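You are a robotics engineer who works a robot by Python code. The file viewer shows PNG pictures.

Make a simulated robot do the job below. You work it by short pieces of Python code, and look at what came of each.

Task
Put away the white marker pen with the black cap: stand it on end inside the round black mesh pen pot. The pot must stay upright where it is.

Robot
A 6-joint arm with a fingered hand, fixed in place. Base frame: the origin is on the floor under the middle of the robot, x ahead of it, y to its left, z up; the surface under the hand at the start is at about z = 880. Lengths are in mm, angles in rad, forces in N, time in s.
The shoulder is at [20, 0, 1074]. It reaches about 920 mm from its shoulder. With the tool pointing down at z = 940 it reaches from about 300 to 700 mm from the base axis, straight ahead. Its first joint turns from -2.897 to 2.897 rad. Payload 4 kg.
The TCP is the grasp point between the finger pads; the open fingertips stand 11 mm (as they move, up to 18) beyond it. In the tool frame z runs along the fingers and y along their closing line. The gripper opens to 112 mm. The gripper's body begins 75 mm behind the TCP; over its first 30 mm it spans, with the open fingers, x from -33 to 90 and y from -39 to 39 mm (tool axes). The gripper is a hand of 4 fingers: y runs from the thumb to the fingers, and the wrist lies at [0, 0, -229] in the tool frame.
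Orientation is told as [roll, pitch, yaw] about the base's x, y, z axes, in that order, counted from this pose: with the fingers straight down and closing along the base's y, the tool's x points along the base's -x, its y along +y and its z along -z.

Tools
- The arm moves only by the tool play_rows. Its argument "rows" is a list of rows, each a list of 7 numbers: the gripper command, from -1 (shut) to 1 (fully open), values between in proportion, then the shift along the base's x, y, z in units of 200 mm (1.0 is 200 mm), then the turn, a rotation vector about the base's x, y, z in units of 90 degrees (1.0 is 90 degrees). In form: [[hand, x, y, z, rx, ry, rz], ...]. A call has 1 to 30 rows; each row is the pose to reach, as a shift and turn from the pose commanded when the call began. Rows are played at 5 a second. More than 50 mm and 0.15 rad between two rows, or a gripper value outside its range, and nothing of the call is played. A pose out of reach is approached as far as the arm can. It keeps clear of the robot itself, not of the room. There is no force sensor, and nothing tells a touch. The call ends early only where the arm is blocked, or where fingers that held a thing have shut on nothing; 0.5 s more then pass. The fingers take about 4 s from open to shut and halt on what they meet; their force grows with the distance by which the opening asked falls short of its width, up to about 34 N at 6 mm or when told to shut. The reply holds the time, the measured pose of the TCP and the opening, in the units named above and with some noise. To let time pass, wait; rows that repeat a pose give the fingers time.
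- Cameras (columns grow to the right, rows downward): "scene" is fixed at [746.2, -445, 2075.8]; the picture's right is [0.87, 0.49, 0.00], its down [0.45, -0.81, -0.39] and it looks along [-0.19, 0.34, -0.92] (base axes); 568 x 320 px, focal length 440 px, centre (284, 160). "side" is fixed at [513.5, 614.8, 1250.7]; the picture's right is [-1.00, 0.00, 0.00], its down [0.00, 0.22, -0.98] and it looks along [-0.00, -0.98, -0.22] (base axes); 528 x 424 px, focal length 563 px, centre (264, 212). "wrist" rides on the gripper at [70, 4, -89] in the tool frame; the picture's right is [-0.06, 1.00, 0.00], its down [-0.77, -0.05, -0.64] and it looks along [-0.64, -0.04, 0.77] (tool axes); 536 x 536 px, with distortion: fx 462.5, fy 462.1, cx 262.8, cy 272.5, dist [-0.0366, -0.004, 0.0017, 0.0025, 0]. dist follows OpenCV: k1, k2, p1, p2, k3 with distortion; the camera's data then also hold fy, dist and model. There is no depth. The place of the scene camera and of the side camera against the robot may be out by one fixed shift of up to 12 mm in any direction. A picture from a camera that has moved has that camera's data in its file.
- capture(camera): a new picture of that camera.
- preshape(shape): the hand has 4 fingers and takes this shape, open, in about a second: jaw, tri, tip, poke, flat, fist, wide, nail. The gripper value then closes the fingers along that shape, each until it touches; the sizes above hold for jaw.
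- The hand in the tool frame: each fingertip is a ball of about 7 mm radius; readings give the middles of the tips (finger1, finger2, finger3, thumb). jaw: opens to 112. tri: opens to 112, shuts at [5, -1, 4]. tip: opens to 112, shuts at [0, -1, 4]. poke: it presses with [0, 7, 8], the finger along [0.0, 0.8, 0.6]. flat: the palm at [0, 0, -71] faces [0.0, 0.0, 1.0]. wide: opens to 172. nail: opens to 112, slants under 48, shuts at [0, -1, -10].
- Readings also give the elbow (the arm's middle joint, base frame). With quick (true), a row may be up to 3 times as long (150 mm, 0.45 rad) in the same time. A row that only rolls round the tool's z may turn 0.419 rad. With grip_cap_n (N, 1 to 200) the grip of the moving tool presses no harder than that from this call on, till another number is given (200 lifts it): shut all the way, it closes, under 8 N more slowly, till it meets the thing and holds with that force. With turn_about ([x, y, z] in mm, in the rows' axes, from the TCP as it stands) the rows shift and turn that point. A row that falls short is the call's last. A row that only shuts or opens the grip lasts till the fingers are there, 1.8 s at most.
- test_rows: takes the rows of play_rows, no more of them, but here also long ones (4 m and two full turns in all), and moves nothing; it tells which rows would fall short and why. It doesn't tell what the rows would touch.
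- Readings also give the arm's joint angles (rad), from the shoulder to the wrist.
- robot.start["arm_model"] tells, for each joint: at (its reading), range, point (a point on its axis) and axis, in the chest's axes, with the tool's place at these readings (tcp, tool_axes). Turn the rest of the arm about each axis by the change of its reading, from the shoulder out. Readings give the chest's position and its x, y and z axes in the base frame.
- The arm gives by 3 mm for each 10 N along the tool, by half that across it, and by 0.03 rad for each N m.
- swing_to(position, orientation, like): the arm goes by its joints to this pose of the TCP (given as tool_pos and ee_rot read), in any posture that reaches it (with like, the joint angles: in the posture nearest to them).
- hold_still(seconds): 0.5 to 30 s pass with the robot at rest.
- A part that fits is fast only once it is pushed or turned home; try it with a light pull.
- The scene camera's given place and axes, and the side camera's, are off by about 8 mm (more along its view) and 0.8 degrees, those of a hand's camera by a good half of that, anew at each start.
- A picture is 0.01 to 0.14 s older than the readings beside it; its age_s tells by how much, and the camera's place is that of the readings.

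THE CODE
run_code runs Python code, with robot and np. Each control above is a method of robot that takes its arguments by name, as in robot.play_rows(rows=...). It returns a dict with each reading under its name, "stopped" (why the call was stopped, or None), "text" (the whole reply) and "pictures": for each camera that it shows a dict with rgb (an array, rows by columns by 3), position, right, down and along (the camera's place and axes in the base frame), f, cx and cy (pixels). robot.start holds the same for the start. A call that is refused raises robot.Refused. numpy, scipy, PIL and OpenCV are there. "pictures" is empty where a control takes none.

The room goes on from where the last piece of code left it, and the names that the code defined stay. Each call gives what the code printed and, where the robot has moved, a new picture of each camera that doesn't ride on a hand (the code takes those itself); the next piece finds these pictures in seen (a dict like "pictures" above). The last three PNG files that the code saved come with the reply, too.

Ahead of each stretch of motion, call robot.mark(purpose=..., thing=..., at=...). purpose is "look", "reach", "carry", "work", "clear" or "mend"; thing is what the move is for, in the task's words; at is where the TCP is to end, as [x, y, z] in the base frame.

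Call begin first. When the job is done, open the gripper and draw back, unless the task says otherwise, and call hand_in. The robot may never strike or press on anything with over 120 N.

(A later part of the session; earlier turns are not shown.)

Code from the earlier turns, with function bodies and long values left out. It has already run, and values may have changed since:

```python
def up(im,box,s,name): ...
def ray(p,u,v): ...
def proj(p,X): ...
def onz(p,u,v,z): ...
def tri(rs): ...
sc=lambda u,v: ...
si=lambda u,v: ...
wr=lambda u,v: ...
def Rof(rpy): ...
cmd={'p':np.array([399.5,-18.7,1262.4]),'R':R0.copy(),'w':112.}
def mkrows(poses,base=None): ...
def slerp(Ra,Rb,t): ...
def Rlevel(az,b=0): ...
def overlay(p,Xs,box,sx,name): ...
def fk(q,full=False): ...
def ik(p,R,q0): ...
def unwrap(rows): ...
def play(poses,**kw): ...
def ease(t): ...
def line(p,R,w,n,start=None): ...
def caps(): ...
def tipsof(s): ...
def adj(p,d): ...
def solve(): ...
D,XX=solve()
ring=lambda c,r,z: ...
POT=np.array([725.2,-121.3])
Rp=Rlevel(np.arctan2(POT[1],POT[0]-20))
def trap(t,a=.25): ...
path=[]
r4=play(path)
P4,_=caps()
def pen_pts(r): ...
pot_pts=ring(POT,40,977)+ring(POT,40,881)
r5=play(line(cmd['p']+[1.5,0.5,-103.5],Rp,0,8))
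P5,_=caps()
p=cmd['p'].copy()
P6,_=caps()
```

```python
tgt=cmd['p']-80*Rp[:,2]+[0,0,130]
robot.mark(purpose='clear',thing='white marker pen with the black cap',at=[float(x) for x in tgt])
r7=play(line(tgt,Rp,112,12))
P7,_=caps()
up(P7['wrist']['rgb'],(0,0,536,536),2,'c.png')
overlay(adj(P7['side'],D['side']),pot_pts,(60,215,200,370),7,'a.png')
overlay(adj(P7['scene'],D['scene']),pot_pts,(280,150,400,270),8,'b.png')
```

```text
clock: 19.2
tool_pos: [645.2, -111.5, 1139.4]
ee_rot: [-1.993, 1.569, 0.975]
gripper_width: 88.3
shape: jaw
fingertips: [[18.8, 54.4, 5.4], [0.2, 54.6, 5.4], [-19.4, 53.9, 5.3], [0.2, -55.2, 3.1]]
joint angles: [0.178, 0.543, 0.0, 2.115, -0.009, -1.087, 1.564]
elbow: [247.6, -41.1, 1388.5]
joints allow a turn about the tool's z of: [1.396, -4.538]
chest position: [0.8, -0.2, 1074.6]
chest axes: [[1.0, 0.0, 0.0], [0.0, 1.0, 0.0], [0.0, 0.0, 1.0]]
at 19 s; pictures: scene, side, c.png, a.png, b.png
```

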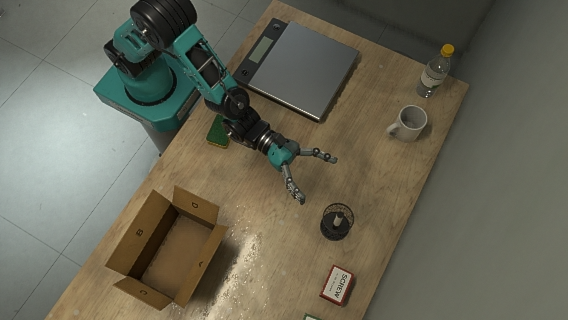

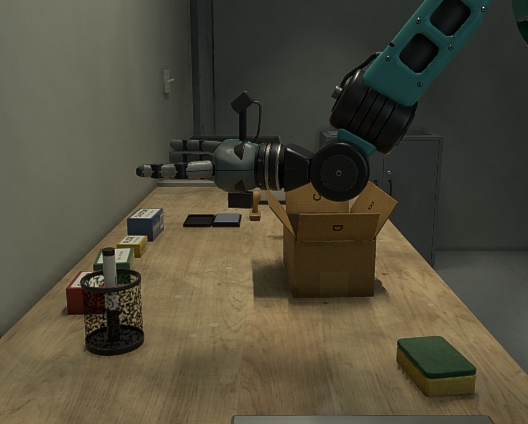

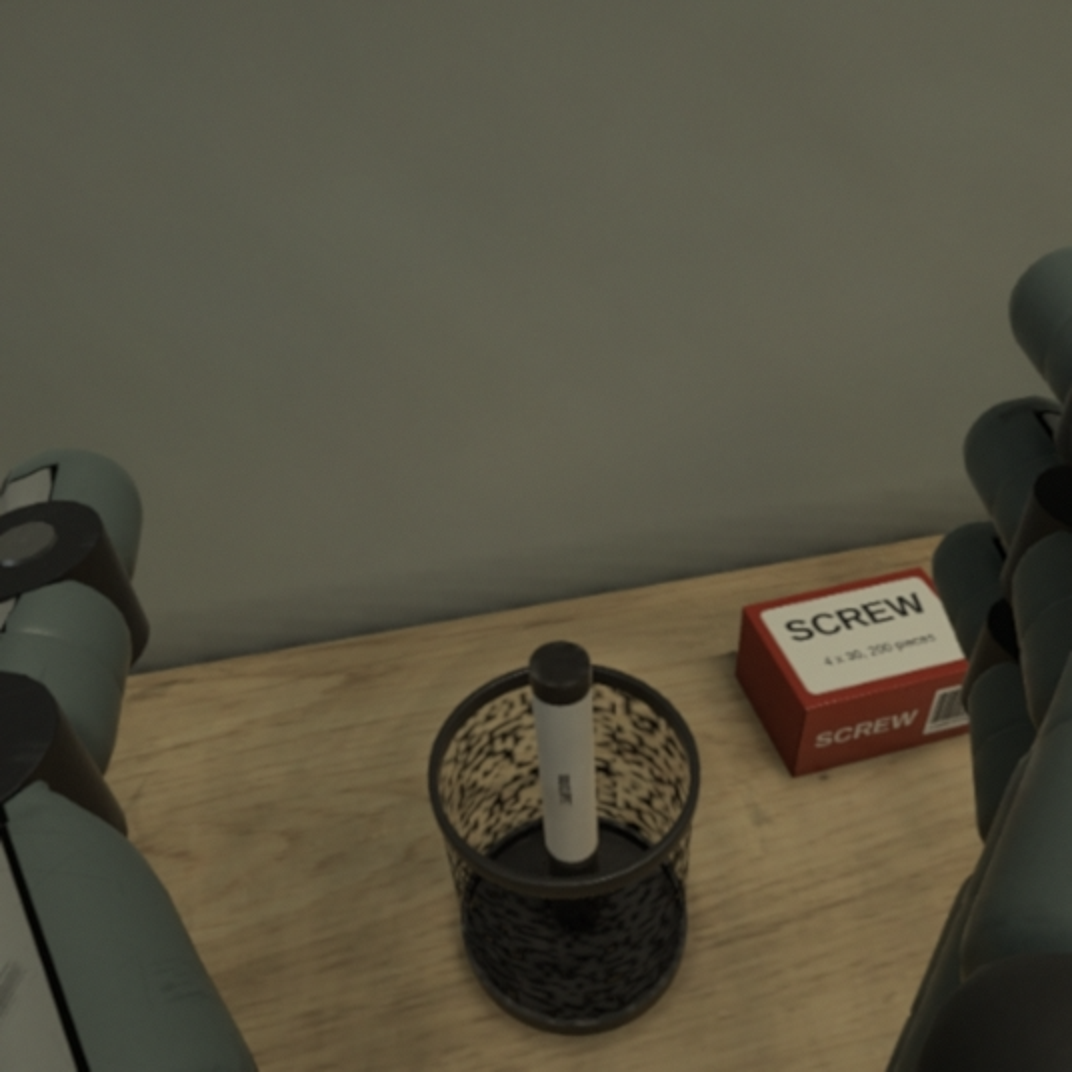

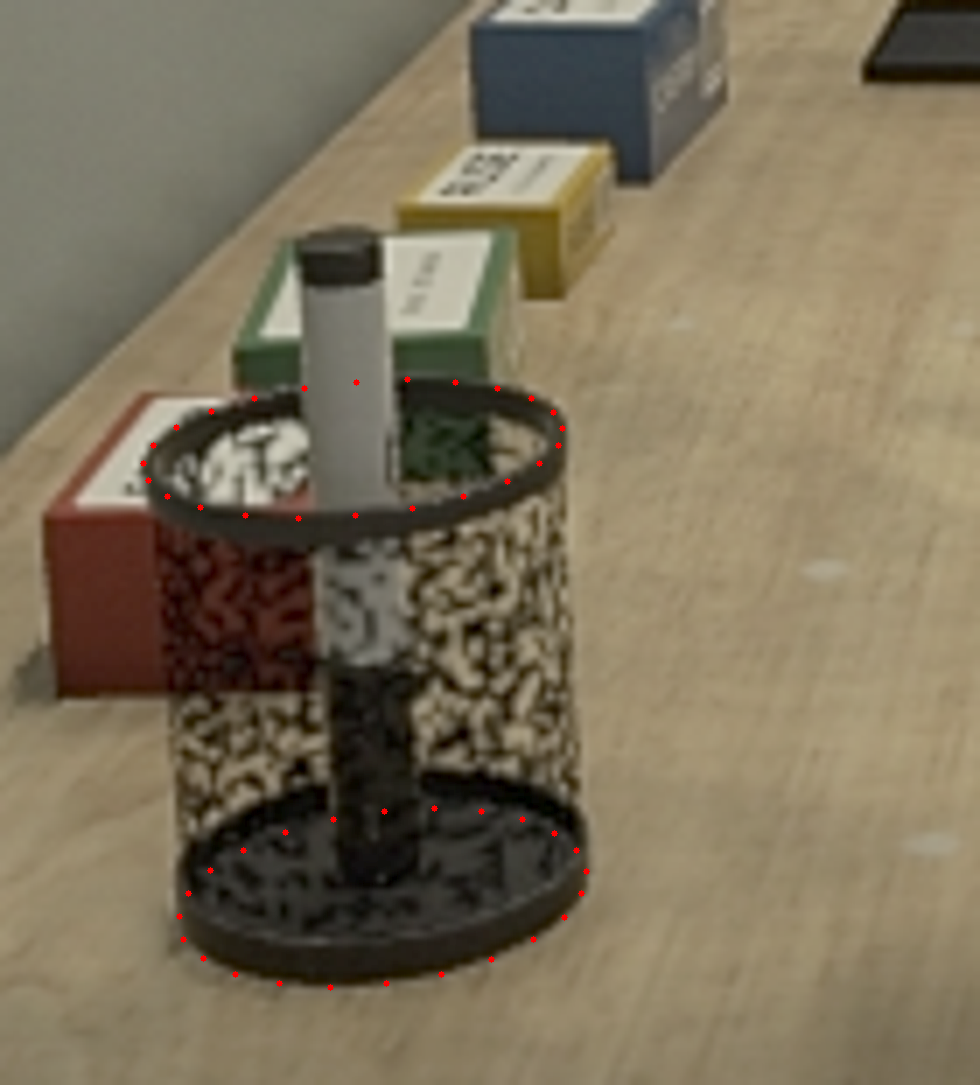

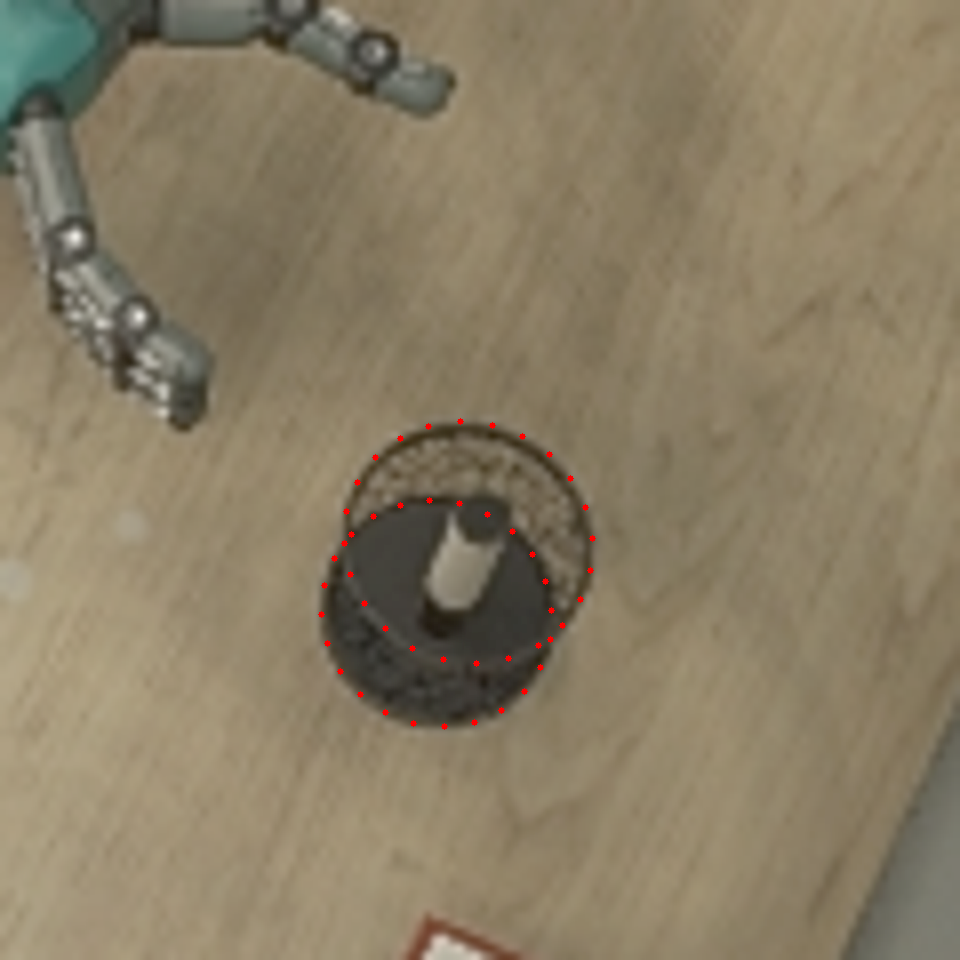

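Request:
hand_in()

```text
Handed in.
```

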